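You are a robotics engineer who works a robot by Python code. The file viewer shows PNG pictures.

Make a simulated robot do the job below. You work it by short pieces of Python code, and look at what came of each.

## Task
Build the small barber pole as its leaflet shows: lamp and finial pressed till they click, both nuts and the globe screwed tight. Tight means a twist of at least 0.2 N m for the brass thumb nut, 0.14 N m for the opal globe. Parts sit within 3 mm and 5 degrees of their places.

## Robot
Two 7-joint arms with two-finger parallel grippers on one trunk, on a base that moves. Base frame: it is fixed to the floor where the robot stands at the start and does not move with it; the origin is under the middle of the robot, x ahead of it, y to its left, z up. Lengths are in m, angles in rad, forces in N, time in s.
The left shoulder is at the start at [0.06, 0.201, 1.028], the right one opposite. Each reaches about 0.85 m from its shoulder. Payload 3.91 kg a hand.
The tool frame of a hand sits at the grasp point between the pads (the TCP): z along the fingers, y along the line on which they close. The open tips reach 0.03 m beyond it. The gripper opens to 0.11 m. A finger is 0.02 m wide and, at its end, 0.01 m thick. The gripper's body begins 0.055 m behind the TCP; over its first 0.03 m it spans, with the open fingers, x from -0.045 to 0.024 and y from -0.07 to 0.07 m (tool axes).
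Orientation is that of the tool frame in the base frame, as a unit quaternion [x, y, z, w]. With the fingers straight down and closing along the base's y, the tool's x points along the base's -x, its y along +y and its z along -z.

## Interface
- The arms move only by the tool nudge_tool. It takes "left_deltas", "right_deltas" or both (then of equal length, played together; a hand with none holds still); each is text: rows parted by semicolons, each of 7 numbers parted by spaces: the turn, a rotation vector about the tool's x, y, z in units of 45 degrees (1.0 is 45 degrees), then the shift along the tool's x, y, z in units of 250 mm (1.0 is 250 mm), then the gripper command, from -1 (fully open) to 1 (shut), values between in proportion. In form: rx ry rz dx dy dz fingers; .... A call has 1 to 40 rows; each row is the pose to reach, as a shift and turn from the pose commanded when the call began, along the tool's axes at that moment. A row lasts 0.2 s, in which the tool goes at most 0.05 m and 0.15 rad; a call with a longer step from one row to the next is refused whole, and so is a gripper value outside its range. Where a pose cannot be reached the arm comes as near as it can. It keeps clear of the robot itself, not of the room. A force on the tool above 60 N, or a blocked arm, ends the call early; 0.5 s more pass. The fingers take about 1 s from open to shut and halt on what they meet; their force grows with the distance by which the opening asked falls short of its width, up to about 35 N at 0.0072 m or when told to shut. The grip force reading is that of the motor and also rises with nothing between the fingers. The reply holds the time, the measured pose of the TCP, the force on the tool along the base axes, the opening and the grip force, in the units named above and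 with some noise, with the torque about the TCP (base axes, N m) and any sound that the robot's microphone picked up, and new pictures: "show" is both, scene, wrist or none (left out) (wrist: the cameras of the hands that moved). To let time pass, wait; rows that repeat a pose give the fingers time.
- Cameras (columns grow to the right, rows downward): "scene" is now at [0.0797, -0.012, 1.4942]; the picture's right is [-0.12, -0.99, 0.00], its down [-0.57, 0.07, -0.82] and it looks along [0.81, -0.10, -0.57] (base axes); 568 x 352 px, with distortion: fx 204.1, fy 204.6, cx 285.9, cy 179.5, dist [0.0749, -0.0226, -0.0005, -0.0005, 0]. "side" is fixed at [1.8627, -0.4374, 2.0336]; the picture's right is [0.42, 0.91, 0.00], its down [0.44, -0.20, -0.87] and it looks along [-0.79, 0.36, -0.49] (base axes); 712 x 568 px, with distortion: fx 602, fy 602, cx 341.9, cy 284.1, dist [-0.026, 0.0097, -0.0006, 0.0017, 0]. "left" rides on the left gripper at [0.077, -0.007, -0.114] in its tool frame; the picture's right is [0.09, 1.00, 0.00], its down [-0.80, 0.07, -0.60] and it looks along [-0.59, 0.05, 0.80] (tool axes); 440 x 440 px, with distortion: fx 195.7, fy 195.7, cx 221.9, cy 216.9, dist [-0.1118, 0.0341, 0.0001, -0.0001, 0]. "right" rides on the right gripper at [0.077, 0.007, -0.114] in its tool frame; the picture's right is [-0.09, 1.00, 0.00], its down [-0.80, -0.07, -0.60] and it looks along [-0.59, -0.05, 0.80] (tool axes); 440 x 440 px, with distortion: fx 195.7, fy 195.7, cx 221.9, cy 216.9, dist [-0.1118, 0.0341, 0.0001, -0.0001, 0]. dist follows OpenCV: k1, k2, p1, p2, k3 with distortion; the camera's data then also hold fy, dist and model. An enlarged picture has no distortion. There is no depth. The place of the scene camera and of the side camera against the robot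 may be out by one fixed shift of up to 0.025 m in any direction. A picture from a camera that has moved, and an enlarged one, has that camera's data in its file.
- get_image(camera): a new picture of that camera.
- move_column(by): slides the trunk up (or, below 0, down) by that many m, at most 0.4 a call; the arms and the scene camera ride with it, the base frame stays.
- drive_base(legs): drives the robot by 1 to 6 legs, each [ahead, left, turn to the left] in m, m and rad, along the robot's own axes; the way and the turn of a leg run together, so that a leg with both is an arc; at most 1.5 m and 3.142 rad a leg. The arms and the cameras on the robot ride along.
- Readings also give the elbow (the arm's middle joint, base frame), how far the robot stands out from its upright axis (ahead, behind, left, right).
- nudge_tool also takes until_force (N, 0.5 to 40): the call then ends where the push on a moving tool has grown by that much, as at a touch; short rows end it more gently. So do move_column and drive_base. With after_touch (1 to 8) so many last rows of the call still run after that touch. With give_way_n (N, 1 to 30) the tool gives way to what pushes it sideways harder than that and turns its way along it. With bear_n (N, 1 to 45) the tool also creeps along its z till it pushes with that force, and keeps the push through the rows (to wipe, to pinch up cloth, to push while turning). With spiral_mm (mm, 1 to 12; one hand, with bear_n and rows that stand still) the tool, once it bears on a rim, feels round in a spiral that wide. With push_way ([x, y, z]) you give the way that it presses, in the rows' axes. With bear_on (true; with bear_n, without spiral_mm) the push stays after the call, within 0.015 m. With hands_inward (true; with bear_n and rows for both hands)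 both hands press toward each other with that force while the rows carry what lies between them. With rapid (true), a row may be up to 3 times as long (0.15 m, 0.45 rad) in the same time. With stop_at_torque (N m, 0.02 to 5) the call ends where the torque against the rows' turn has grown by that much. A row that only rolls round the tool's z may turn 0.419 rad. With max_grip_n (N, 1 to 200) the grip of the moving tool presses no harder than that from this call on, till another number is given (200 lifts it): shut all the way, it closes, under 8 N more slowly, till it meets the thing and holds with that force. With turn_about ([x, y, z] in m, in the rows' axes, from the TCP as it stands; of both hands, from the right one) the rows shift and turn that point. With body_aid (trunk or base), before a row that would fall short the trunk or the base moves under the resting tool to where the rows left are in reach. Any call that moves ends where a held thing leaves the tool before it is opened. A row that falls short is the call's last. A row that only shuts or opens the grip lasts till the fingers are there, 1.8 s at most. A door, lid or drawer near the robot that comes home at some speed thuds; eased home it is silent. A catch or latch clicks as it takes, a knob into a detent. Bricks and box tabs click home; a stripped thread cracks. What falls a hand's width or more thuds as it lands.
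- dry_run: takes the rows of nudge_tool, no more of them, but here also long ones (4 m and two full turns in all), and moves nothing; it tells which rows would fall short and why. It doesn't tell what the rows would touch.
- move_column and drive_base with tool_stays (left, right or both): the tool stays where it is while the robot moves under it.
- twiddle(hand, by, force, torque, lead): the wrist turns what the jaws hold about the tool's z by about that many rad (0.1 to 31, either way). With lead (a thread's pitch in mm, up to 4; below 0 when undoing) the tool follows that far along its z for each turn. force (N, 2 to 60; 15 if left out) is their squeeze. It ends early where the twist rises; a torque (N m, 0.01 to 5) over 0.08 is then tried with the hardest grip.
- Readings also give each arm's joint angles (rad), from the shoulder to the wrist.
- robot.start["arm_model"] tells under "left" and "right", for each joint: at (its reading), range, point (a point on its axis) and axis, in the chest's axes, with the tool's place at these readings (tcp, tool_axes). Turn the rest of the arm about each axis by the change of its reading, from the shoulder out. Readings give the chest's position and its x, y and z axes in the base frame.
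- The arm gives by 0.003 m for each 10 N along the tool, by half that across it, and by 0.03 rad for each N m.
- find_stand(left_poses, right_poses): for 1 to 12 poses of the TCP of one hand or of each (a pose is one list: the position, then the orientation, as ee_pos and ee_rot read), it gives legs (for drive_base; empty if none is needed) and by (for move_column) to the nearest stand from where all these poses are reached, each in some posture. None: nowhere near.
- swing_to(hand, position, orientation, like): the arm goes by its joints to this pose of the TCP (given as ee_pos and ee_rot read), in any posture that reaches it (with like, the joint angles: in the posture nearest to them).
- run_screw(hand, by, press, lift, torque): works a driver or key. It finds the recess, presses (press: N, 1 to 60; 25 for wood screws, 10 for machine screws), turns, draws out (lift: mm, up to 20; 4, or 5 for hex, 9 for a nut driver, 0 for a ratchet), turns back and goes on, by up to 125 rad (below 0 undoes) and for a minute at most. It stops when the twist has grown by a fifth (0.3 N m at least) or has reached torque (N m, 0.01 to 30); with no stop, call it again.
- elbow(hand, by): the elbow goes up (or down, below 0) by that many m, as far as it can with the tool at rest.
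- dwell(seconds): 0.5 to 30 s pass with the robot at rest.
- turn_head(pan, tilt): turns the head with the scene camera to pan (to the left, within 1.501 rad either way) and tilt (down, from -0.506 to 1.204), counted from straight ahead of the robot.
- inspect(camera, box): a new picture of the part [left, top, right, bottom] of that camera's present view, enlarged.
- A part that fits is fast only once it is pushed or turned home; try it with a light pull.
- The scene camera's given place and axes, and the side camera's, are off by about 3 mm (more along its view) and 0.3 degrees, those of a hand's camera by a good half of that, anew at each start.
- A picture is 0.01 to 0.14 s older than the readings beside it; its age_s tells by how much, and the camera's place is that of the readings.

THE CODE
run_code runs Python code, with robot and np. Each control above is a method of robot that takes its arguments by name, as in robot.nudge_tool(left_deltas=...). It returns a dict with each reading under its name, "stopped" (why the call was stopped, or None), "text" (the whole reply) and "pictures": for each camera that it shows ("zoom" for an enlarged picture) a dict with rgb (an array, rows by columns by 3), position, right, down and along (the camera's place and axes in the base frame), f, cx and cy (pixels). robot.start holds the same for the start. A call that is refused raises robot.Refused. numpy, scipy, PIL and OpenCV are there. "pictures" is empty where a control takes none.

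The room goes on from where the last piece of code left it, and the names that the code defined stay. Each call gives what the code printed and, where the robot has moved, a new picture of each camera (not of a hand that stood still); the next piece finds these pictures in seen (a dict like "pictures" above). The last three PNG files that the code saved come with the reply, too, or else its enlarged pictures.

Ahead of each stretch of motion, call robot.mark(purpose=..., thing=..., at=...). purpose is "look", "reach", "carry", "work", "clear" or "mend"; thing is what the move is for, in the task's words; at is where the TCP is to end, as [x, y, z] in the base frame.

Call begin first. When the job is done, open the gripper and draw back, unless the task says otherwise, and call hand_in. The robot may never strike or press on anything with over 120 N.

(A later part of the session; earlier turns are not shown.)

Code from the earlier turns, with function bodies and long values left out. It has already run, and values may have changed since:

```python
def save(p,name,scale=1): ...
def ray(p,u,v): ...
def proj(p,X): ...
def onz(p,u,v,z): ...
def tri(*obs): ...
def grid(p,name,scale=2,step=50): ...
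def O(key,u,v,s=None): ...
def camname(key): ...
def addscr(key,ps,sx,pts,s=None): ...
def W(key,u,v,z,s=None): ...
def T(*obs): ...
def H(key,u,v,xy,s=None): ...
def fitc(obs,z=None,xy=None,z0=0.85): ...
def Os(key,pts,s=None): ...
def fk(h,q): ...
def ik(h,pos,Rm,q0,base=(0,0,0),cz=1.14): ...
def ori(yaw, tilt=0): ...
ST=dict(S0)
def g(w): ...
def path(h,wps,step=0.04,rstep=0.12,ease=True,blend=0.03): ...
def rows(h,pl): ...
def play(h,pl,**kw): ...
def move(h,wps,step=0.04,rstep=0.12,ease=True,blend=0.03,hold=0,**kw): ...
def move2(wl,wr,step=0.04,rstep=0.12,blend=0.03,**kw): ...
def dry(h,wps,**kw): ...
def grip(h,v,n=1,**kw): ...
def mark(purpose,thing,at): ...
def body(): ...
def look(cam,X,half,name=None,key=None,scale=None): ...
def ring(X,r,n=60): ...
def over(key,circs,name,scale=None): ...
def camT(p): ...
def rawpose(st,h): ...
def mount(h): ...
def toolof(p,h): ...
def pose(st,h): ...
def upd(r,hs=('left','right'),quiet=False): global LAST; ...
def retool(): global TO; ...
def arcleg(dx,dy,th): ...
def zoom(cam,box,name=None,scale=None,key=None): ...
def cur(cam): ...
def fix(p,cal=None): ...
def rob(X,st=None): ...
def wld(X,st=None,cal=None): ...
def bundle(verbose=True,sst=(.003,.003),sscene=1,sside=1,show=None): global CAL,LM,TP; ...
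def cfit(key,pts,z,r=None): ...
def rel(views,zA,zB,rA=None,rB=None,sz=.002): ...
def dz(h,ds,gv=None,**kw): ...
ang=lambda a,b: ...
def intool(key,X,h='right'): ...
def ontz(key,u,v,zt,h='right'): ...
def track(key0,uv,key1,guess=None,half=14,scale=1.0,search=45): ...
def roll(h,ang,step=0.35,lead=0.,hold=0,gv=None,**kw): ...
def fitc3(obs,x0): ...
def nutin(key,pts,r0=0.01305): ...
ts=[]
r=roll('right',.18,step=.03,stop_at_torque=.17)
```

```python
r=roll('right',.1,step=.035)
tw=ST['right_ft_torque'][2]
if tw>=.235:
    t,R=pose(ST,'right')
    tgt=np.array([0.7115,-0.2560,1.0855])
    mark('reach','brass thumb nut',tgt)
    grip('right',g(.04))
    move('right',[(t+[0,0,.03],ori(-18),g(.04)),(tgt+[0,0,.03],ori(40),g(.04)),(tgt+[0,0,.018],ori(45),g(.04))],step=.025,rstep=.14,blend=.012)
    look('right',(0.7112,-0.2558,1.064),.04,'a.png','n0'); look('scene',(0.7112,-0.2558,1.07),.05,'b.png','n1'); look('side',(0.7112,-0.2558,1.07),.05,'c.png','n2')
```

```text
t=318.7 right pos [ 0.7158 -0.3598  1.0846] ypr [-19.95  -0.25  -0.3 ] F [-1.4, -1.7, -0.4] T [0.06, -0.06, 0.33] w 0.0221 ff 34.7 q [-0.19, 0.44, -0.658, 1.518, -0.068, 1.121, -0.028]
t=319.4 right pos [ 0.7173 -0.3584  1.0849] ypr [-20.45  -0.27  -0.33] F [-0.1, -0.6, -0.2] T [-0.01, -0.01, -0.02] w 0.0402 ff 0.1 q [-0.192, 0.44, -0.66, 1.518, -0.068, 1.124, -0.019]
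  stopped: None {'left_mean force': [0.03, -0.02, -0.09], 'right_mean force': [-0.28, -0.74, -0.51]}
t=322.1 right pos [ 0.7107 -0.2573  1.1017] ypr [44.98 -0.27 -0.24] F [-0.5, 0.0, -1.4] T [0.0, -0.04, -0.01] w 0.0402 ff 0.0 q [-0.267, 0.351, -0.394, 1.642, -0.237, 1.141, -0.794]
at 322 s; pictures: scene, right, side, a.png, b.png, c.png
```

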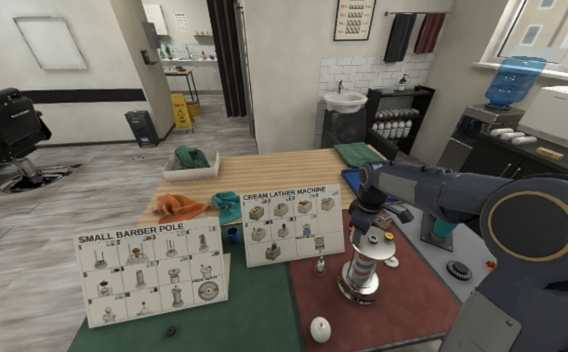

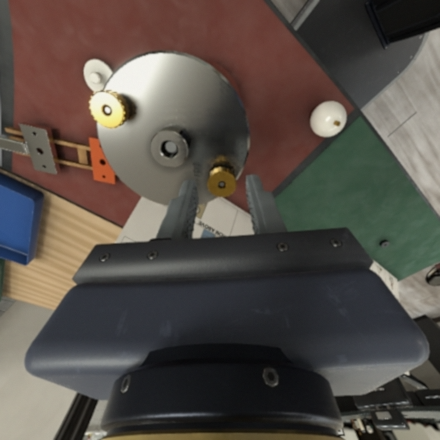

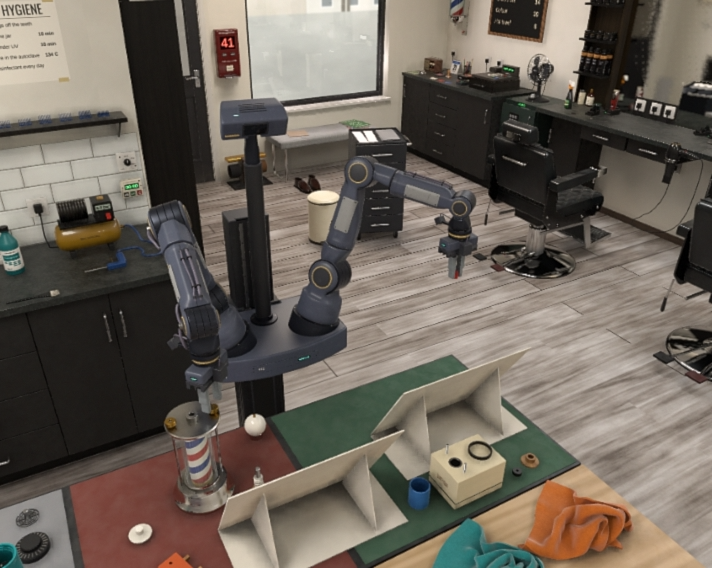

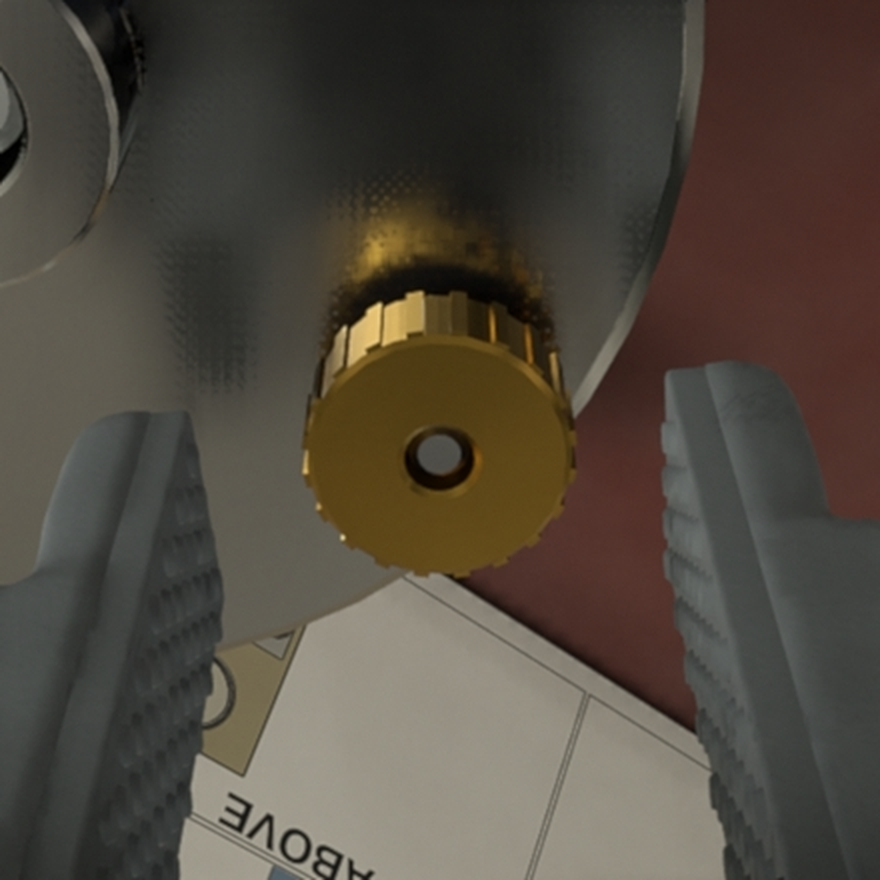

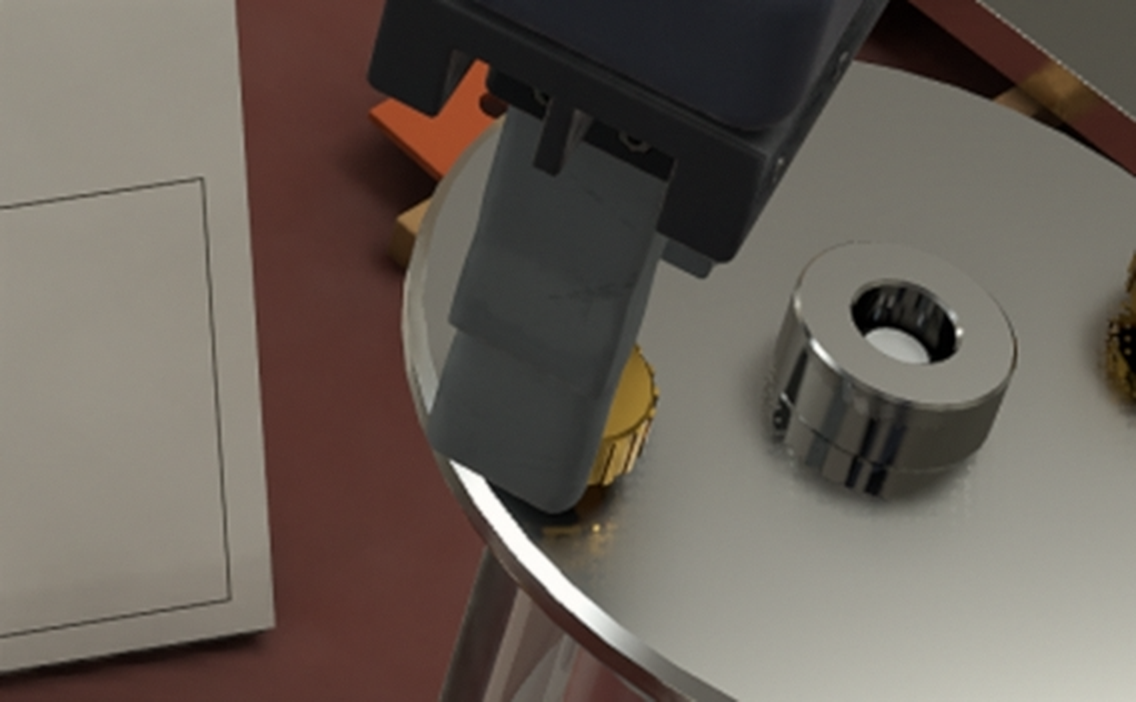

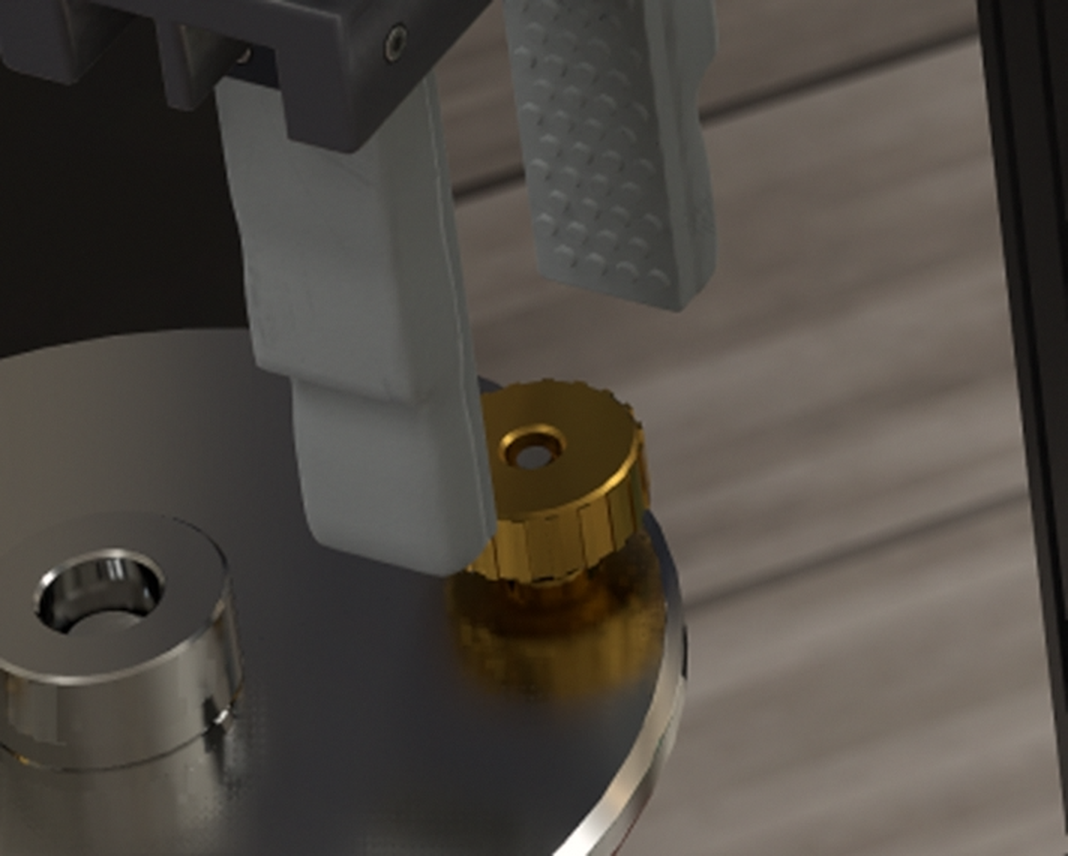

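```python
c=W('n0',440,458,1.0665); print(c)
t,R=pose(ST,'right')
tgt=np.array([c[0],c[1],1.0850]); print(tgt-t)
assert np.linalg.norm((tgt-t)[:2])<.004
move('right',[(tgt,ori(45),g(.036))],step=.008)
grip('right',1)
look('right',(0.7112,-0.2558,1.064),.03,'a.png','n0')
mark('work','brass thumb nut',tgt)
r=roll('right',.05,step=.025)
look('right',(0.7112,-0.2558,1.064),.03,'b.png','n1')
```

```text
[ 0.7109 -0.2562  1.0665]
[ 0.0002  0.0011 -0.0167]
t=323.3 right pos [ 0.712  -0.2553  1.0862] ypr [45.01  0.12  0.24] F [0.6, 0.5, -0.2] T [0.01, 0.02, 0.0] w 0.0369 ff 0.0 q [-0.253, 0.379, -0.393, 1.66, -0.23, 1.105, -0.796]
t=324.0 right pos [ 0.7125 -0.2549  1.0866] ypr [44.98  0.17  0.21] F [0.2, -0.3, -0.1] T [0.01, 0.04, 0.02] w 0.023 ff 34.8 q [-0.253, 0.379, -0.393, 1.658, -0.232, 1.107, -0.794]
  stopped: None {'left_mean force': [-0.12, -0.2, 0.07], 'right_mean force': [0.08, 0.01, 0.19]}
t=324.7 right pos [ 0.7112 -0.2551  1.0856] ypr [42.11  0.18 -0.09] F [2.1, -0.5, 1.2] T [0.03, 0.02, -0.02] w 0.0228 ff 34.6 q [-0.262, 0.377, -0.401, 1.662, -0.23, 1.101, -0.745]
at 325 s; pictures: scene, right, side, a.png, b.png
```

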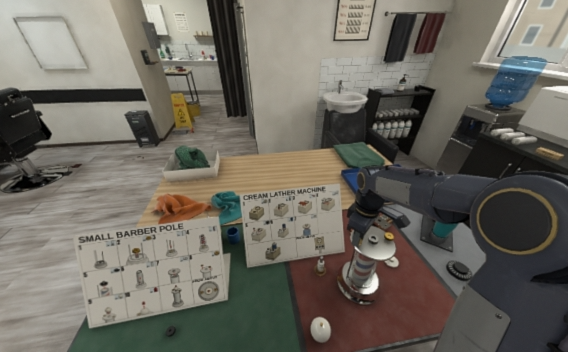

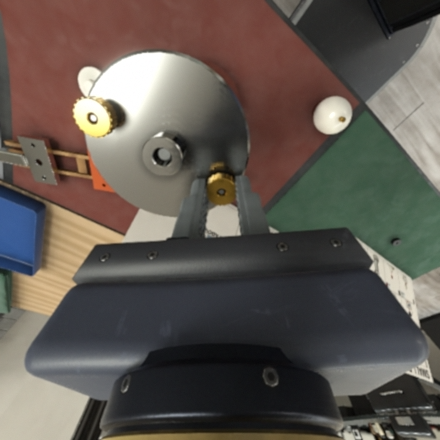

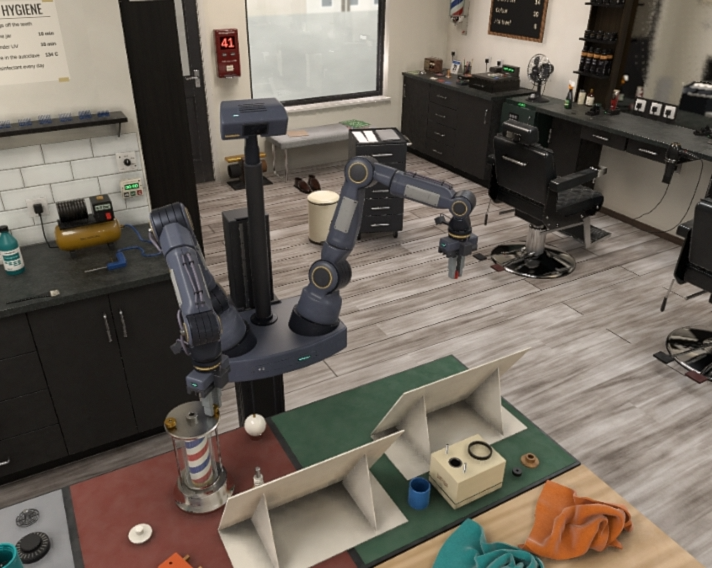

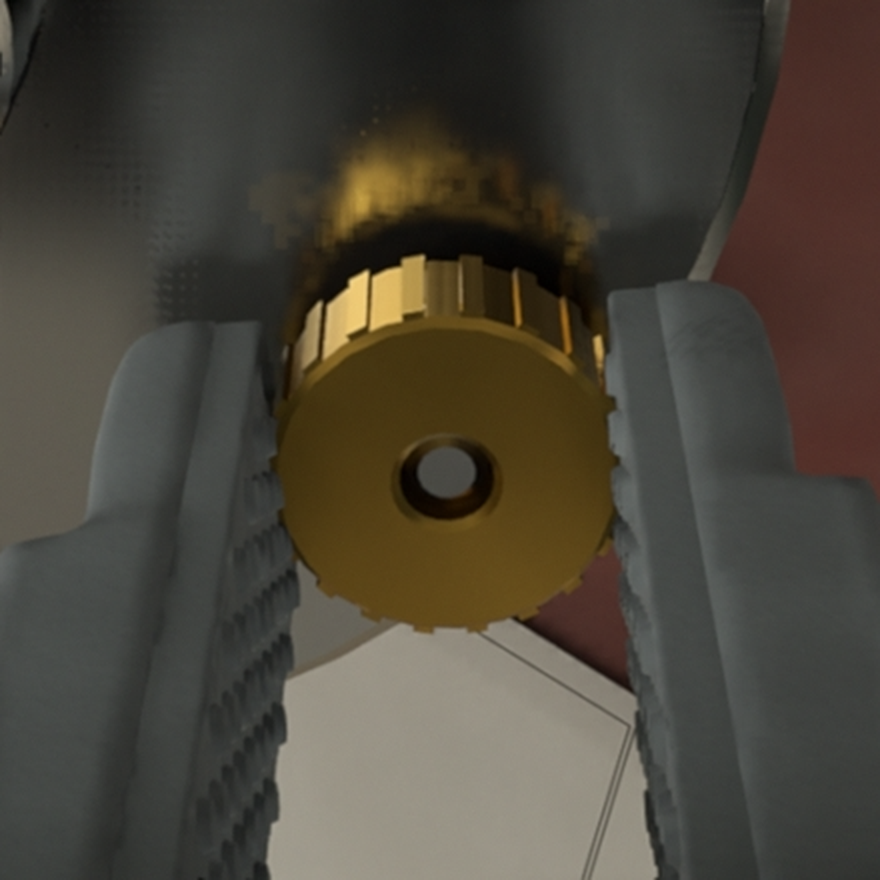

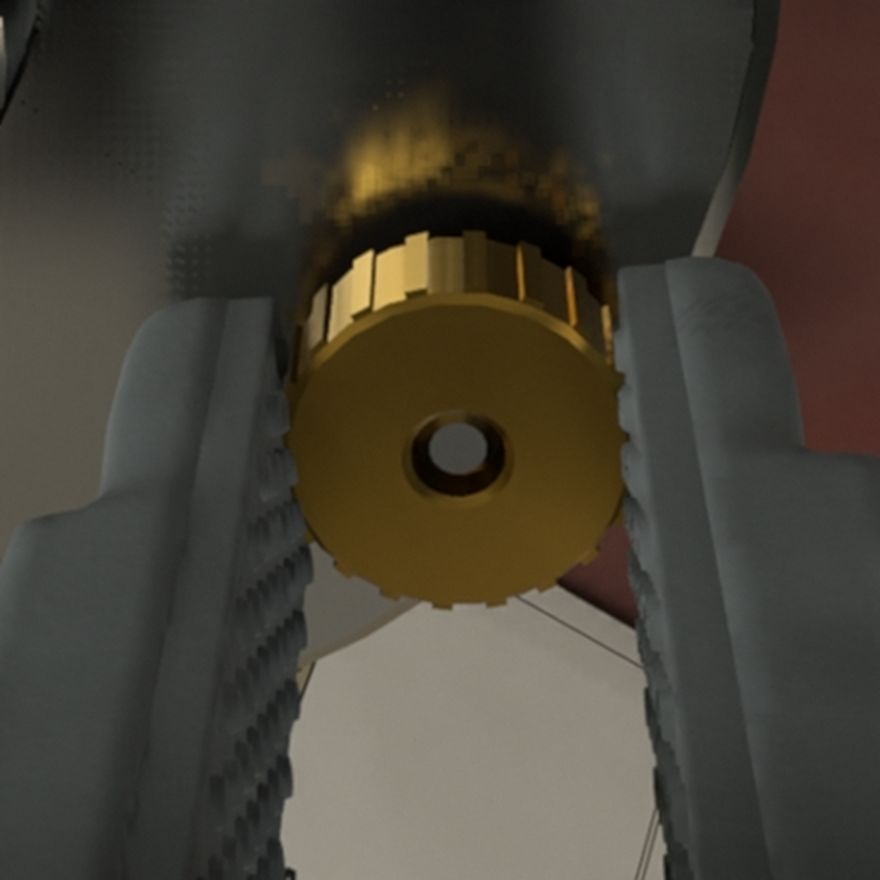

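```python
r=roll('right',.14,step=.035)
look('right',(0.7112,-0.2558,1.064),.03,'a.png','n2')
```

```text
t=325.7 right pos [ 0.711  -0.2558  1.0866] ypr [34.54  0.21  0.07] F [0.7, -1.6, 1.3] T [-0.01, -0.08, 0.34] w 0.0223 ff 35.2 q [-0.276, 0.382, -0.424, 1.658, -0.218, 1.103, -0.625]
at 326 s; pictures: scene, right, side, a.png
```

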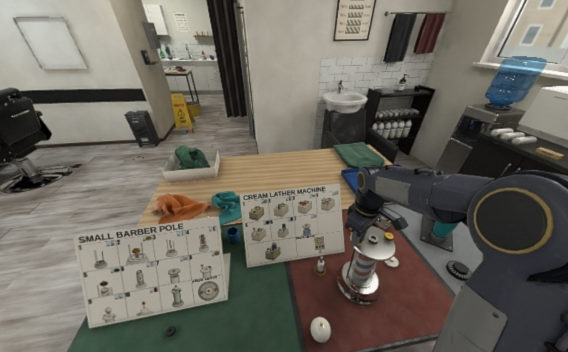

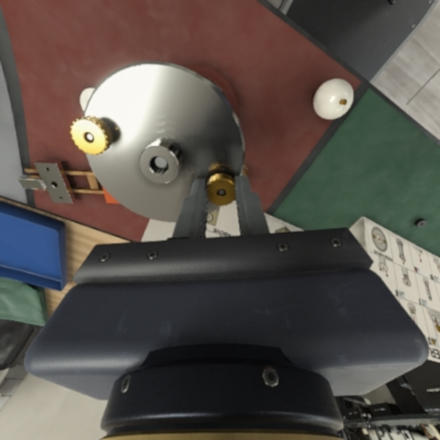

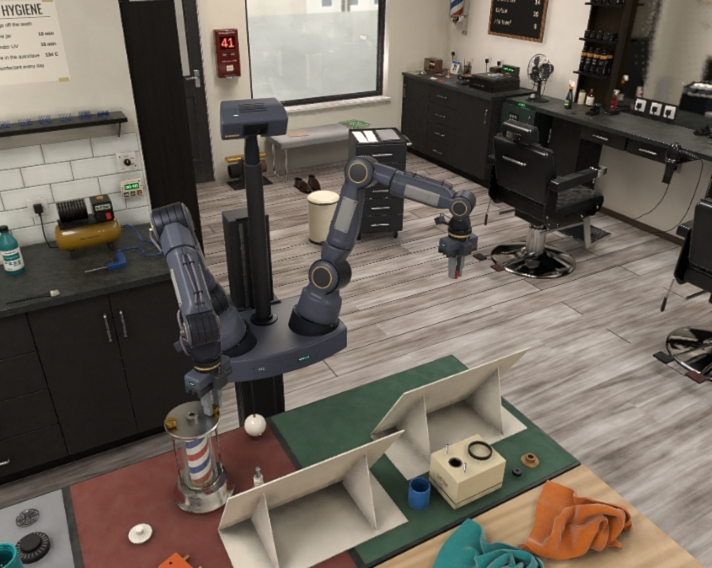

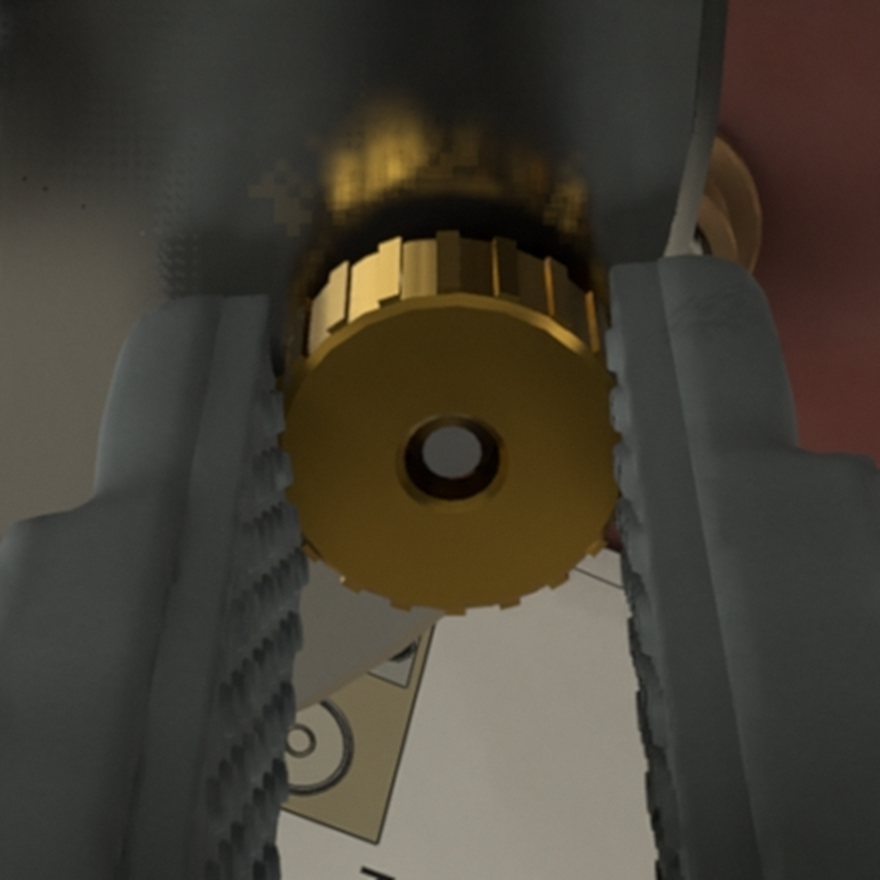

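```python
print(T(O('gs',586,250),O('gd',517,212)), T(O('gs',565,356),O('gd',536,428)))
look('right',LM['globe_c'],.06,'a.png','gr')
t,R=pose(ST,'right'); G=LM['globe_c']
wps=[(t+[0,0,.035],ori(38),g(.04)),(np.array([0.60,-0.15,1.10]),ori(100),g(.07)),(G+[0,0,.075],ori(138),g(.085))]
print(dry('right',wps+[(G+[0,0,.012],ori(138),g(.085))]))
```

```text
(array([ 0.5729, -0.1225,  0.8841]), array([0.0004, 0.0004])) (array([ 0.5725, -0.1228,  0.8444]), array([0.0002, 0.0002]))
19 rows: every row is in reach
None
at 326 s; pictures: scene, side, a.png
```

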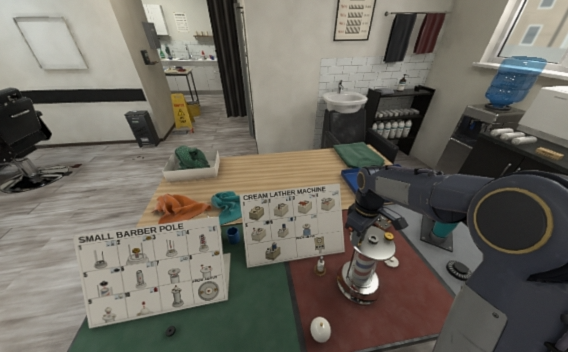

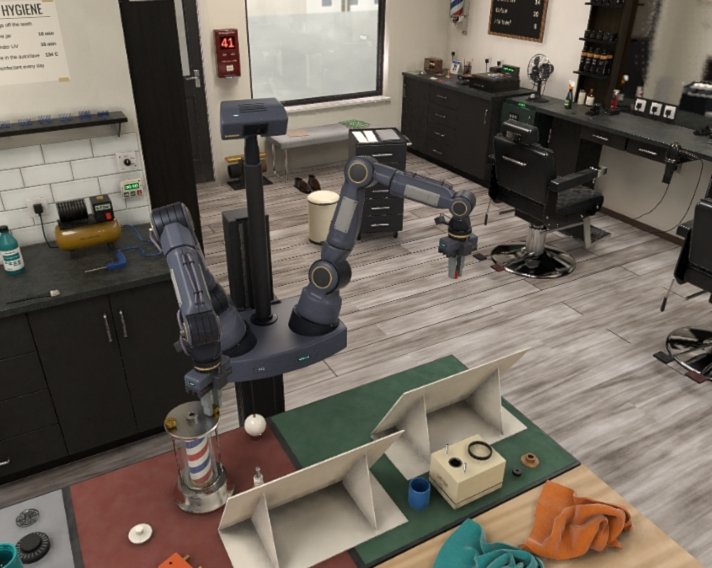

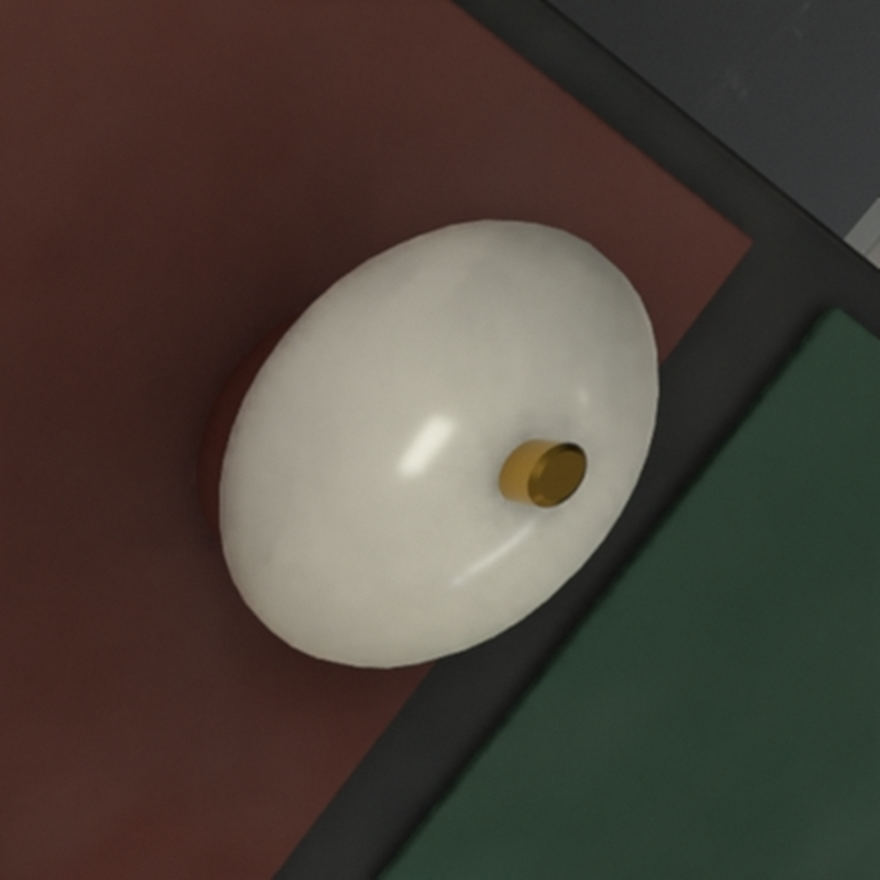

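```python
print(T(O('gs',586,250),O('gd',517,212),O('gr',558,474)))
G=np.array([0.5727,-0.1227,0.8448])
mark('reach','opal globe',G+[0,0,.012])
grip('right',g(.04))
t,R=pose(ST,'right')
wps=[(t+[0,0,.038],ori(38),g(.04)),(np.array([0.60,-0.15,1.10]),ori(100),g(.07)),(G+[0,0,.065],ori(138),g(.085))]
move('right',wps,step=.036,rstep=.13,blend=.018)
look('right',G,.05,'a.png','gr'); look('scene',G+[0,0,.02],.06,'b.png','gs2'); look('side',G+[0,0,.02],.07,'c.png','gd2')
```

```text
(array([ 0.5734, -0.1225,  0.8842]), array([0.0005, 0.0006, 0.0007]))
t=326.9 right pos [ 0.7105 -0.2542  1.0851] ypr [33.97  0.42  0.2 ] F [-0.2, 0.1, 0.6] T [0.02, 0.03, -0.02] w 0.0405 ff 0.0 q [-0.279, 0.384, -0.426, 1.66, -0.218, 1.103, -0.614]
  stopped: None {'left_mean force': [-0.16, -0.09, 0.13], 'right_mean force': [1.3, -0.59, 1.04]}
t=330.7 right pos [ 0.5744 -0.1234  0.9116] ypr [138.     0.21  -0.19] F [-1.4, 0.7, -0.1] T [-0.01, -0.02, 0.03] w 0.0843 ff 0.0 q [-0.374, 0.627, -0.236, 2.304, -0.646, 0.349, -1.609]
at 331 s; pictures: scene, right, side, a.png, b.png, c.png
```

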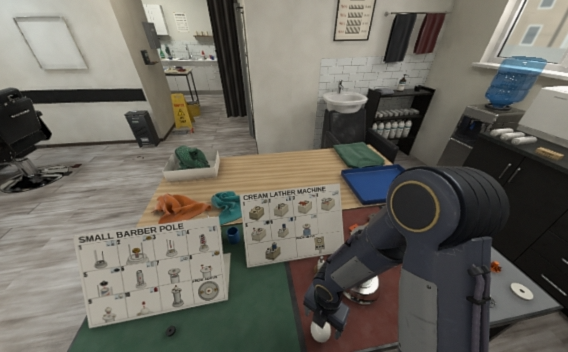

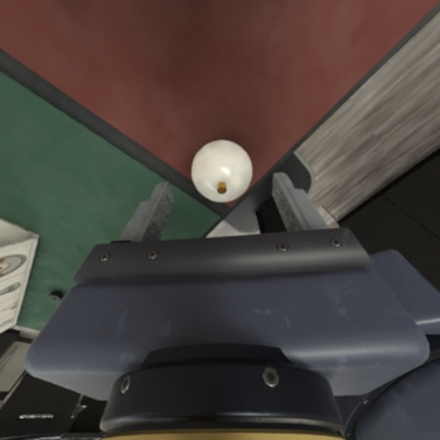

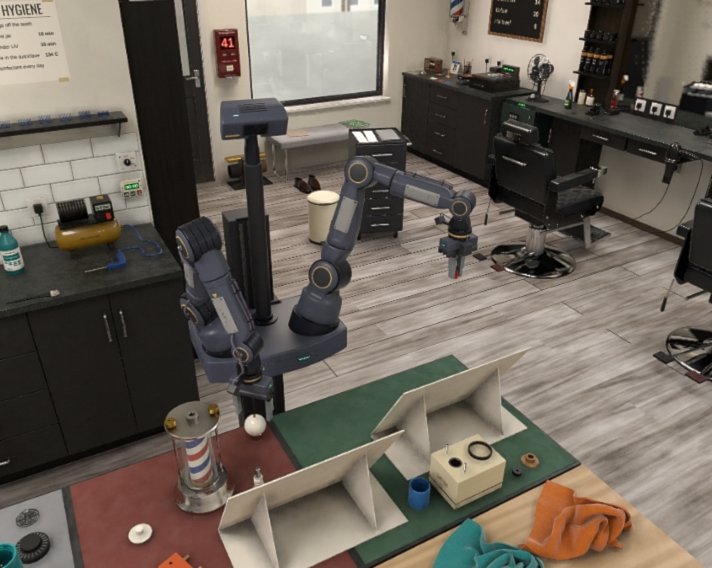

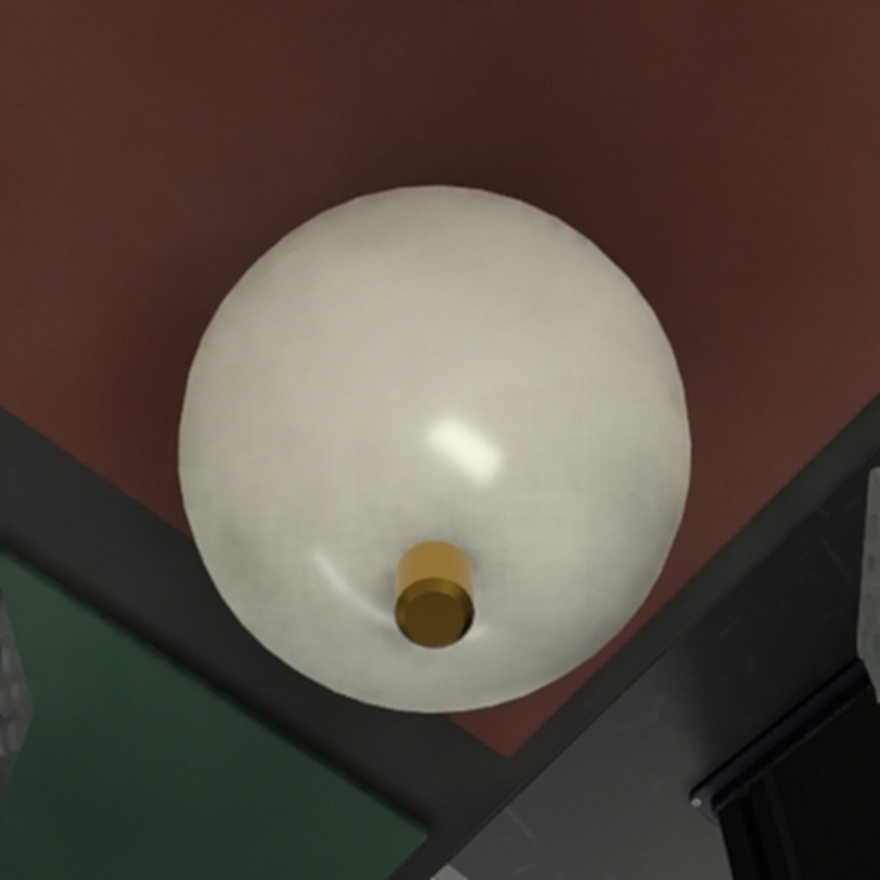

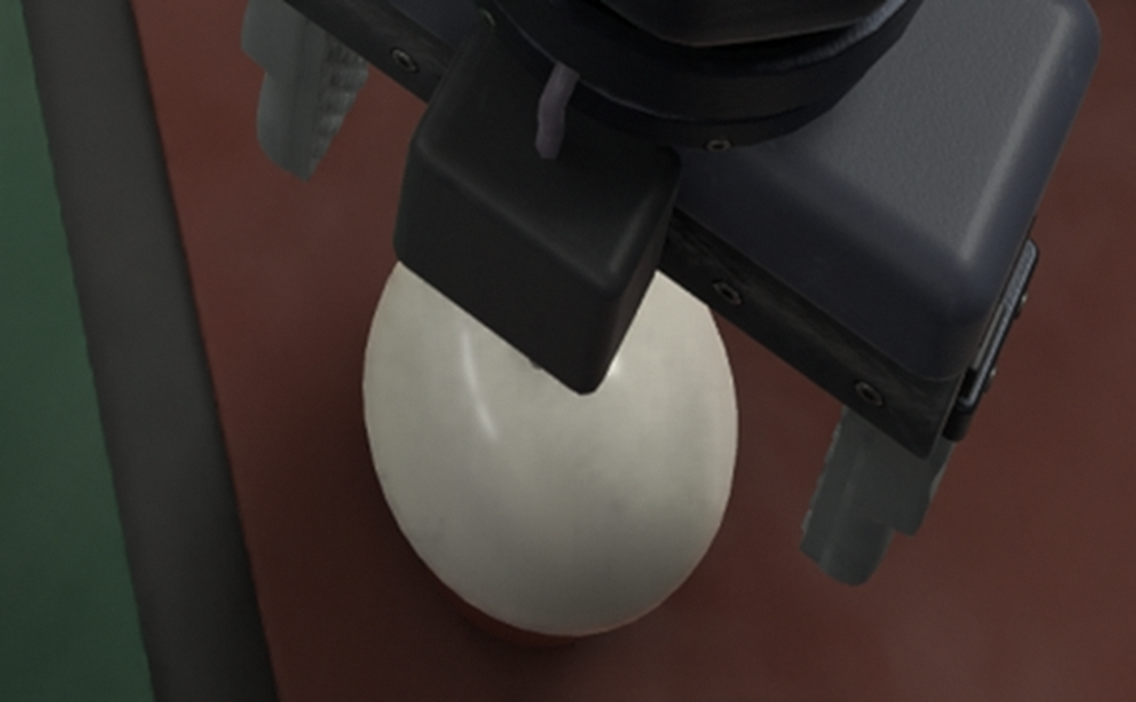

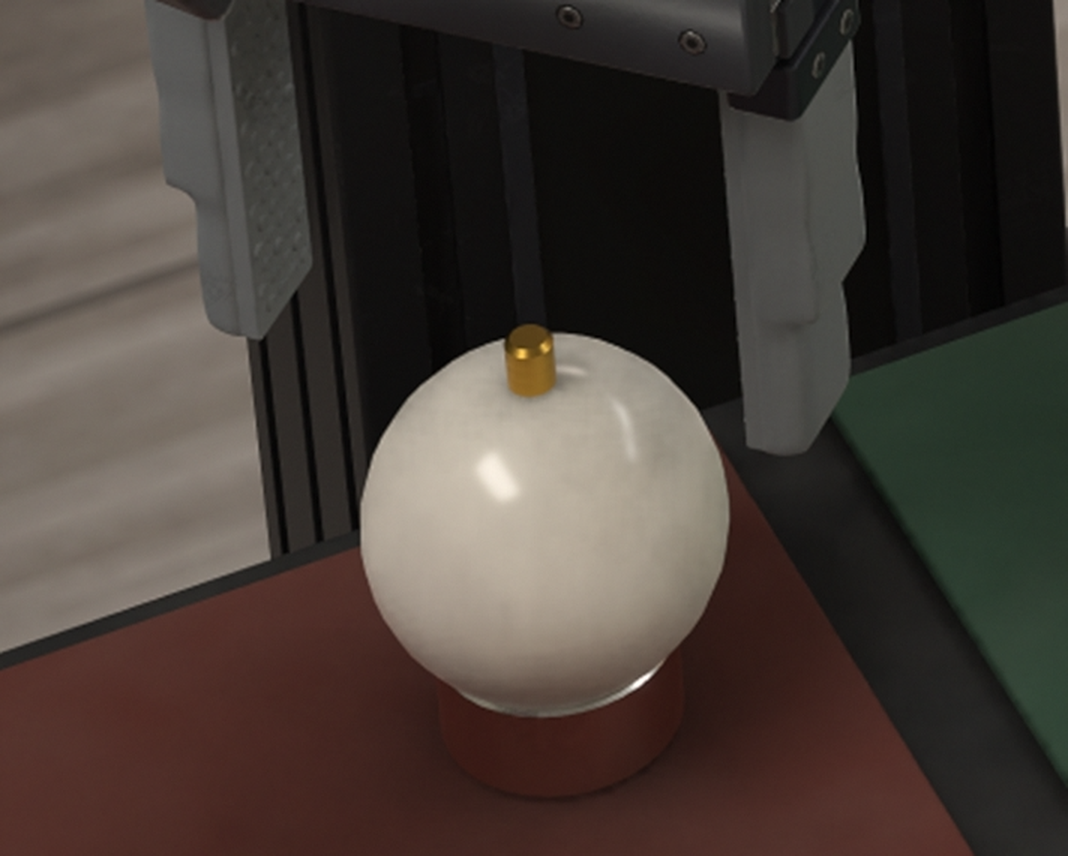

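```python
a=W('gr',434,619,.8842); b=W('gr',435,449,.8448); print(a,b)
c=(a+b)/2; c=.5*c+.5*G
tgt=np.array([c[0],c[1],G[2]+.013]); print(tgt)
move('right',[(tgt,ori(138),g(.07))],step=.02)
t,R=pose(ST,'right')
look('right',G,.05,'a.png','gr'); look('side',G+[0,0,.01],.07,'c.png','gd2')
```

```text
[ 0.573  -0.1217  0.8842] [ 0.5737 -0.1225  0.8448]
[ 0.573  -0.1224  0.8578]
t=332.1 right pos [ 0.5733 -0.1222  0.8579] ypr [137.88   0.09   0.23] F [0.6, 0.0, -0.1] T [0.01, 0.0, -0.02] w 0.0691 ff 0.0 q [-0.414, 0.852, -0.342, 2.276, -0.71, 0.141, -1.525]
at 332 s; pictures: scene, right, side, a.png, c.png
```

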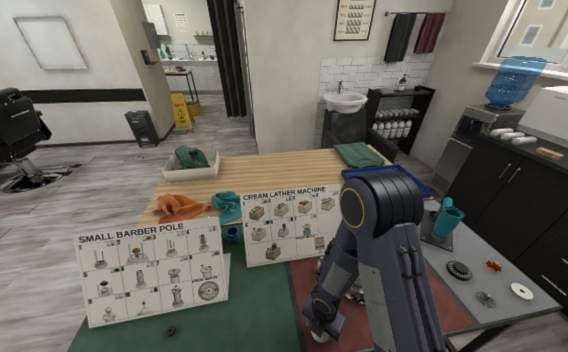

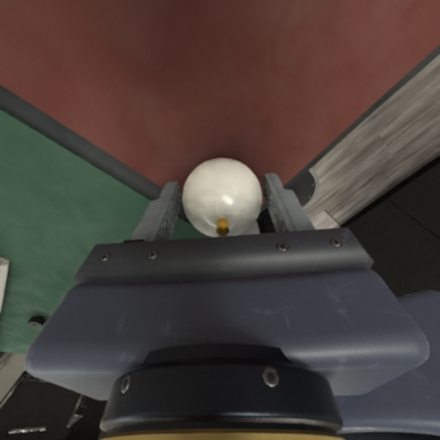

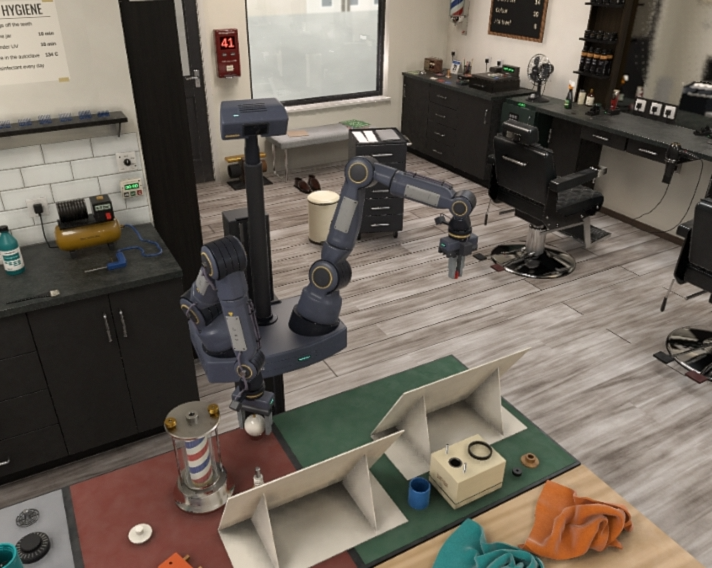

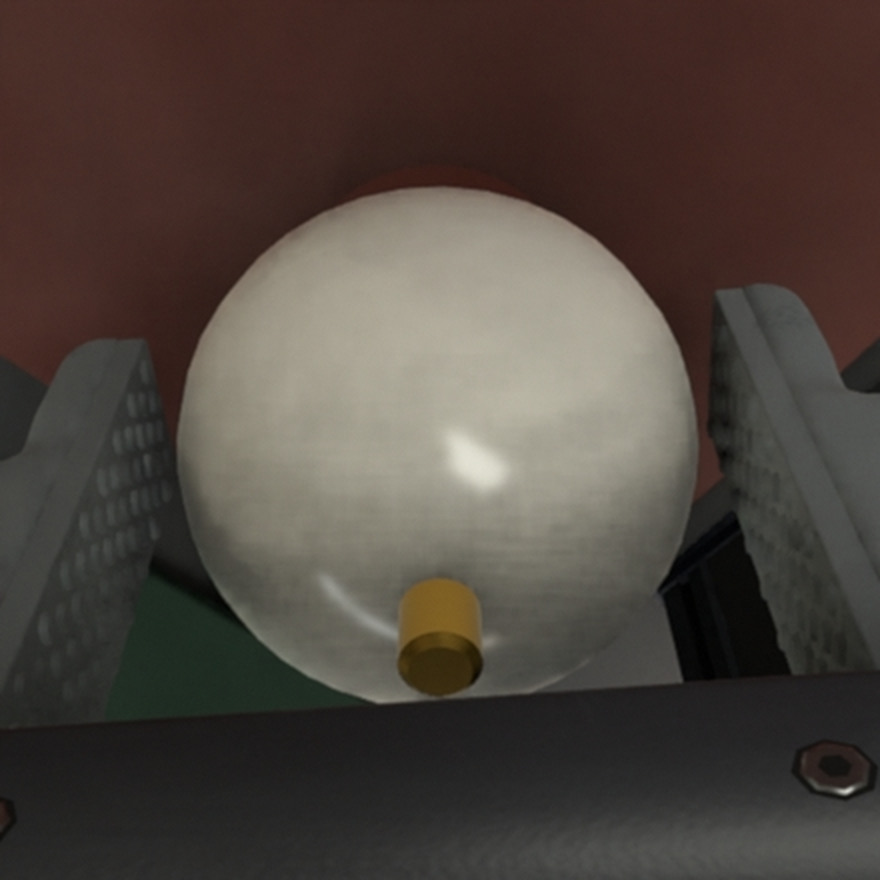

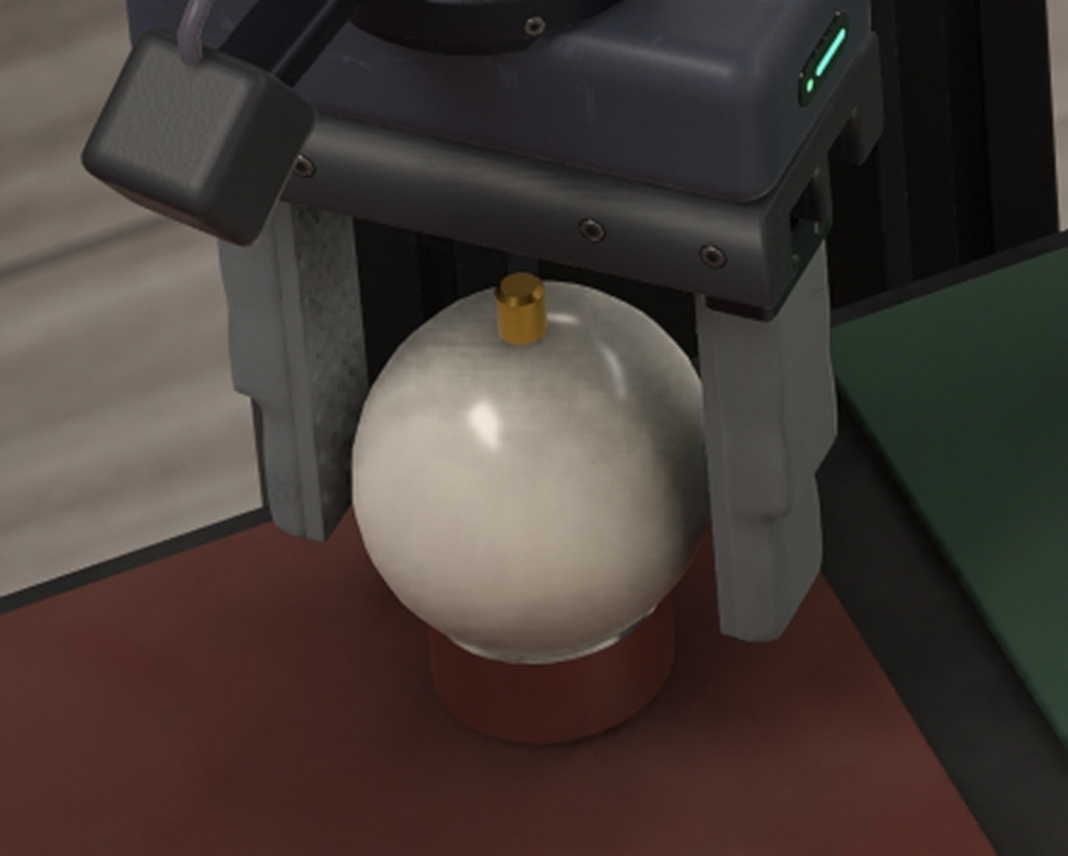

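```python
print(ontz('gr',440,670,-(0.8842-t[2]),'right'), ontz('gr',438,449,t[2]-.8448,'right'))
grip('right',1,max_grip_n=22)
tG,RG=pose(ST,'right')
look('right',G,.05,'a.png','gr2'); look('side',G+[0,0,.01],.07,'c.png','gd3')
```

```text
[-0.0005  0.0008 -0.0263] [-0.0003  0.0007  0.0131]
t=333.5 right pos [ 0.5725 -0.1223  0.8578] ypr [137.91  -0.13  -0.05] F [0.4, 0.6, 1.0] T [0.06, -0.06, -0.01] w 0.0584 ff 20.7 q [-0.405, 0.846, -0.337, 2.279, -0.712, 0.14, -1.529]
  stopped: None {'left_mean force': [-0.05, 0.1, -0.07], 'right_mean force': [0.16, -0.01, 1.01]}
at 334 s; pictures: scene, right, side, a.png, c.png
```

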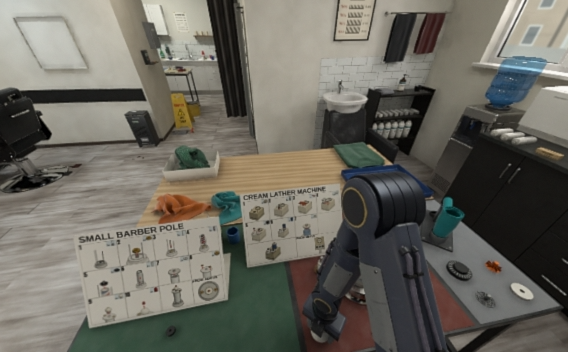

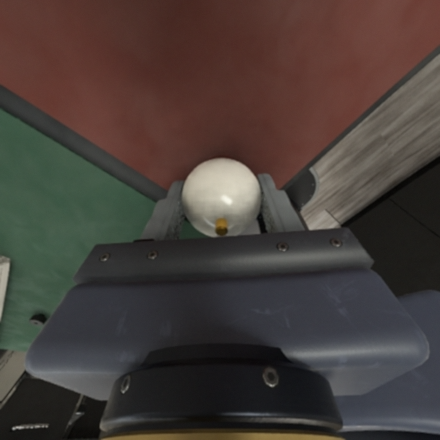

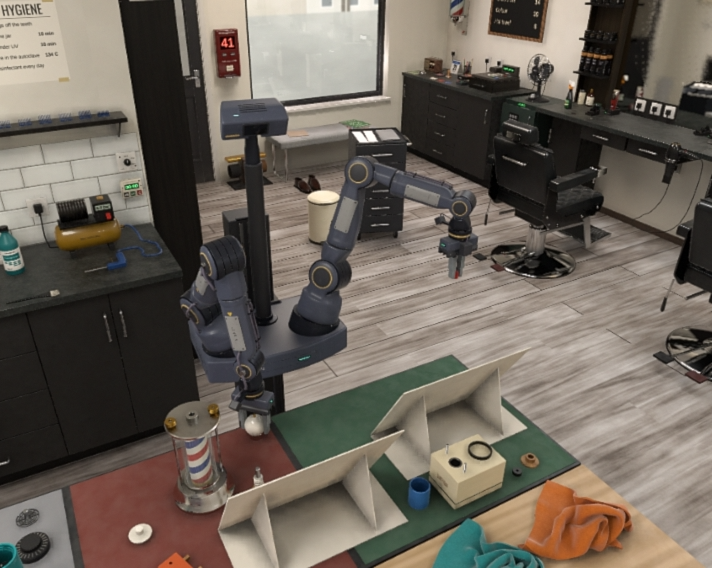

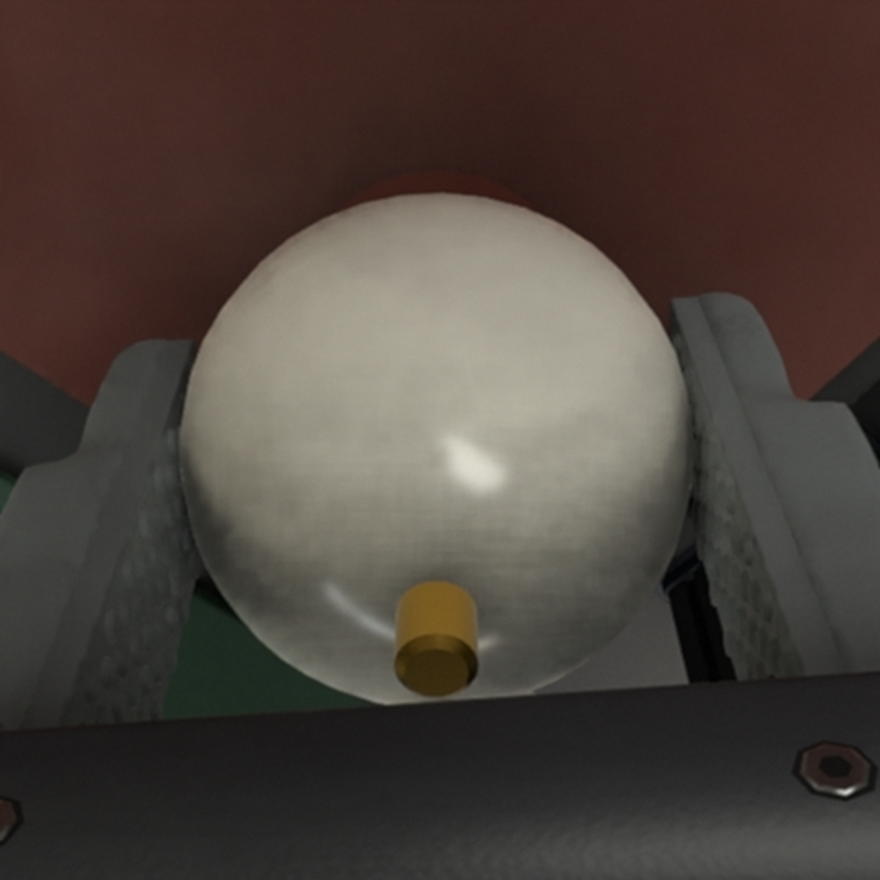

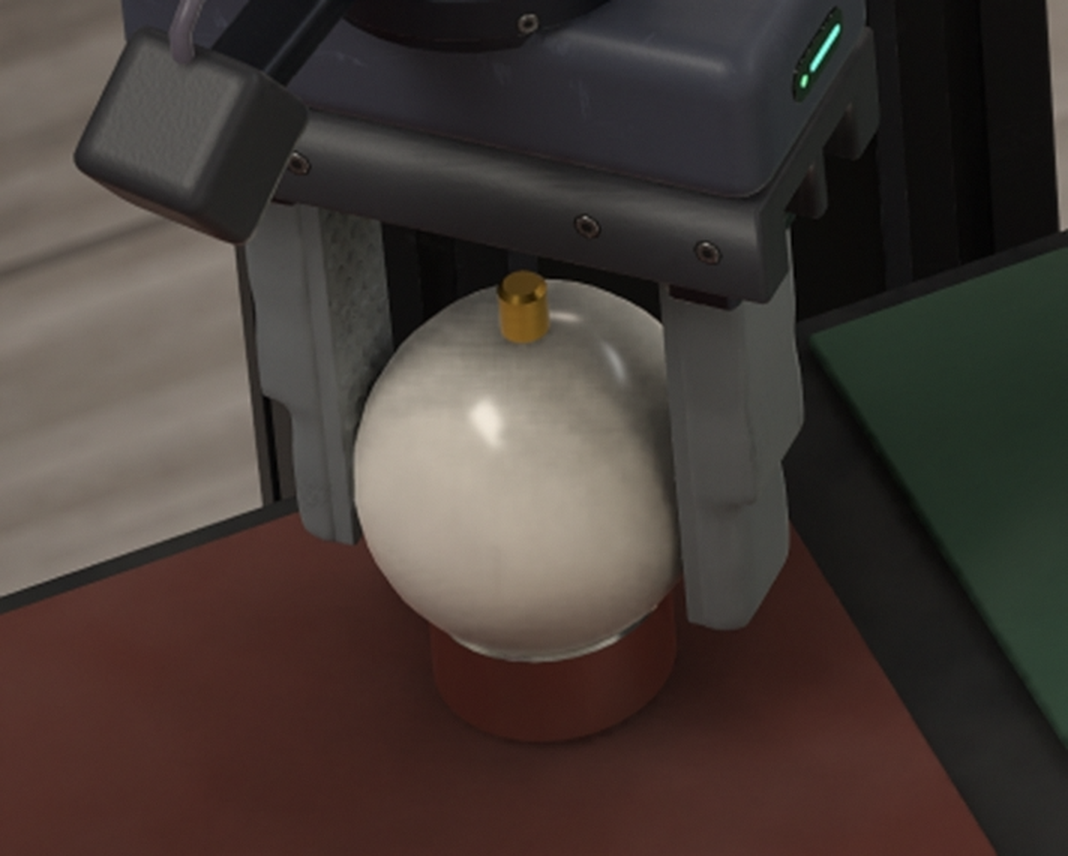

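```python
HUB=np.array([0.714,-0.3083,1.0658])
mark('carry','opal globe',HUB+[0,0,.05])
wps=[(tG+[0,0,.14],ori(138)),(np.array([0.635,-0.205,1.150]),ori(138)),(HUB+[0,0,.082],ori(138)),(HUB+[0,0,.0533+.008],ori(138))]
move('right',wps,step=.034,blend=.025)
look('right',HUB+[0,0,.03],.06,'a.png','h_r'); look('scene',HUB+[0,0,.03],.06,'b.png','h_s'); look('side',HUB+[0,0,.03],.06,'c.png','h_d')
```

```text
t=337.7 right pos [ 0.7142 -0.3097  1.1251] ypr [137.91  -0.15   0.07] F [-0.7, 0.6, -2.2] T [0.0, -0.01, -0.01] w 0.0584 ff 20.5 q [-0.009, 0.319, -0.192, 1.524, -0.298, 1.257, -2.492]
at 338 s; pictures: scene, right, side, a.png, b.png, c.png
```

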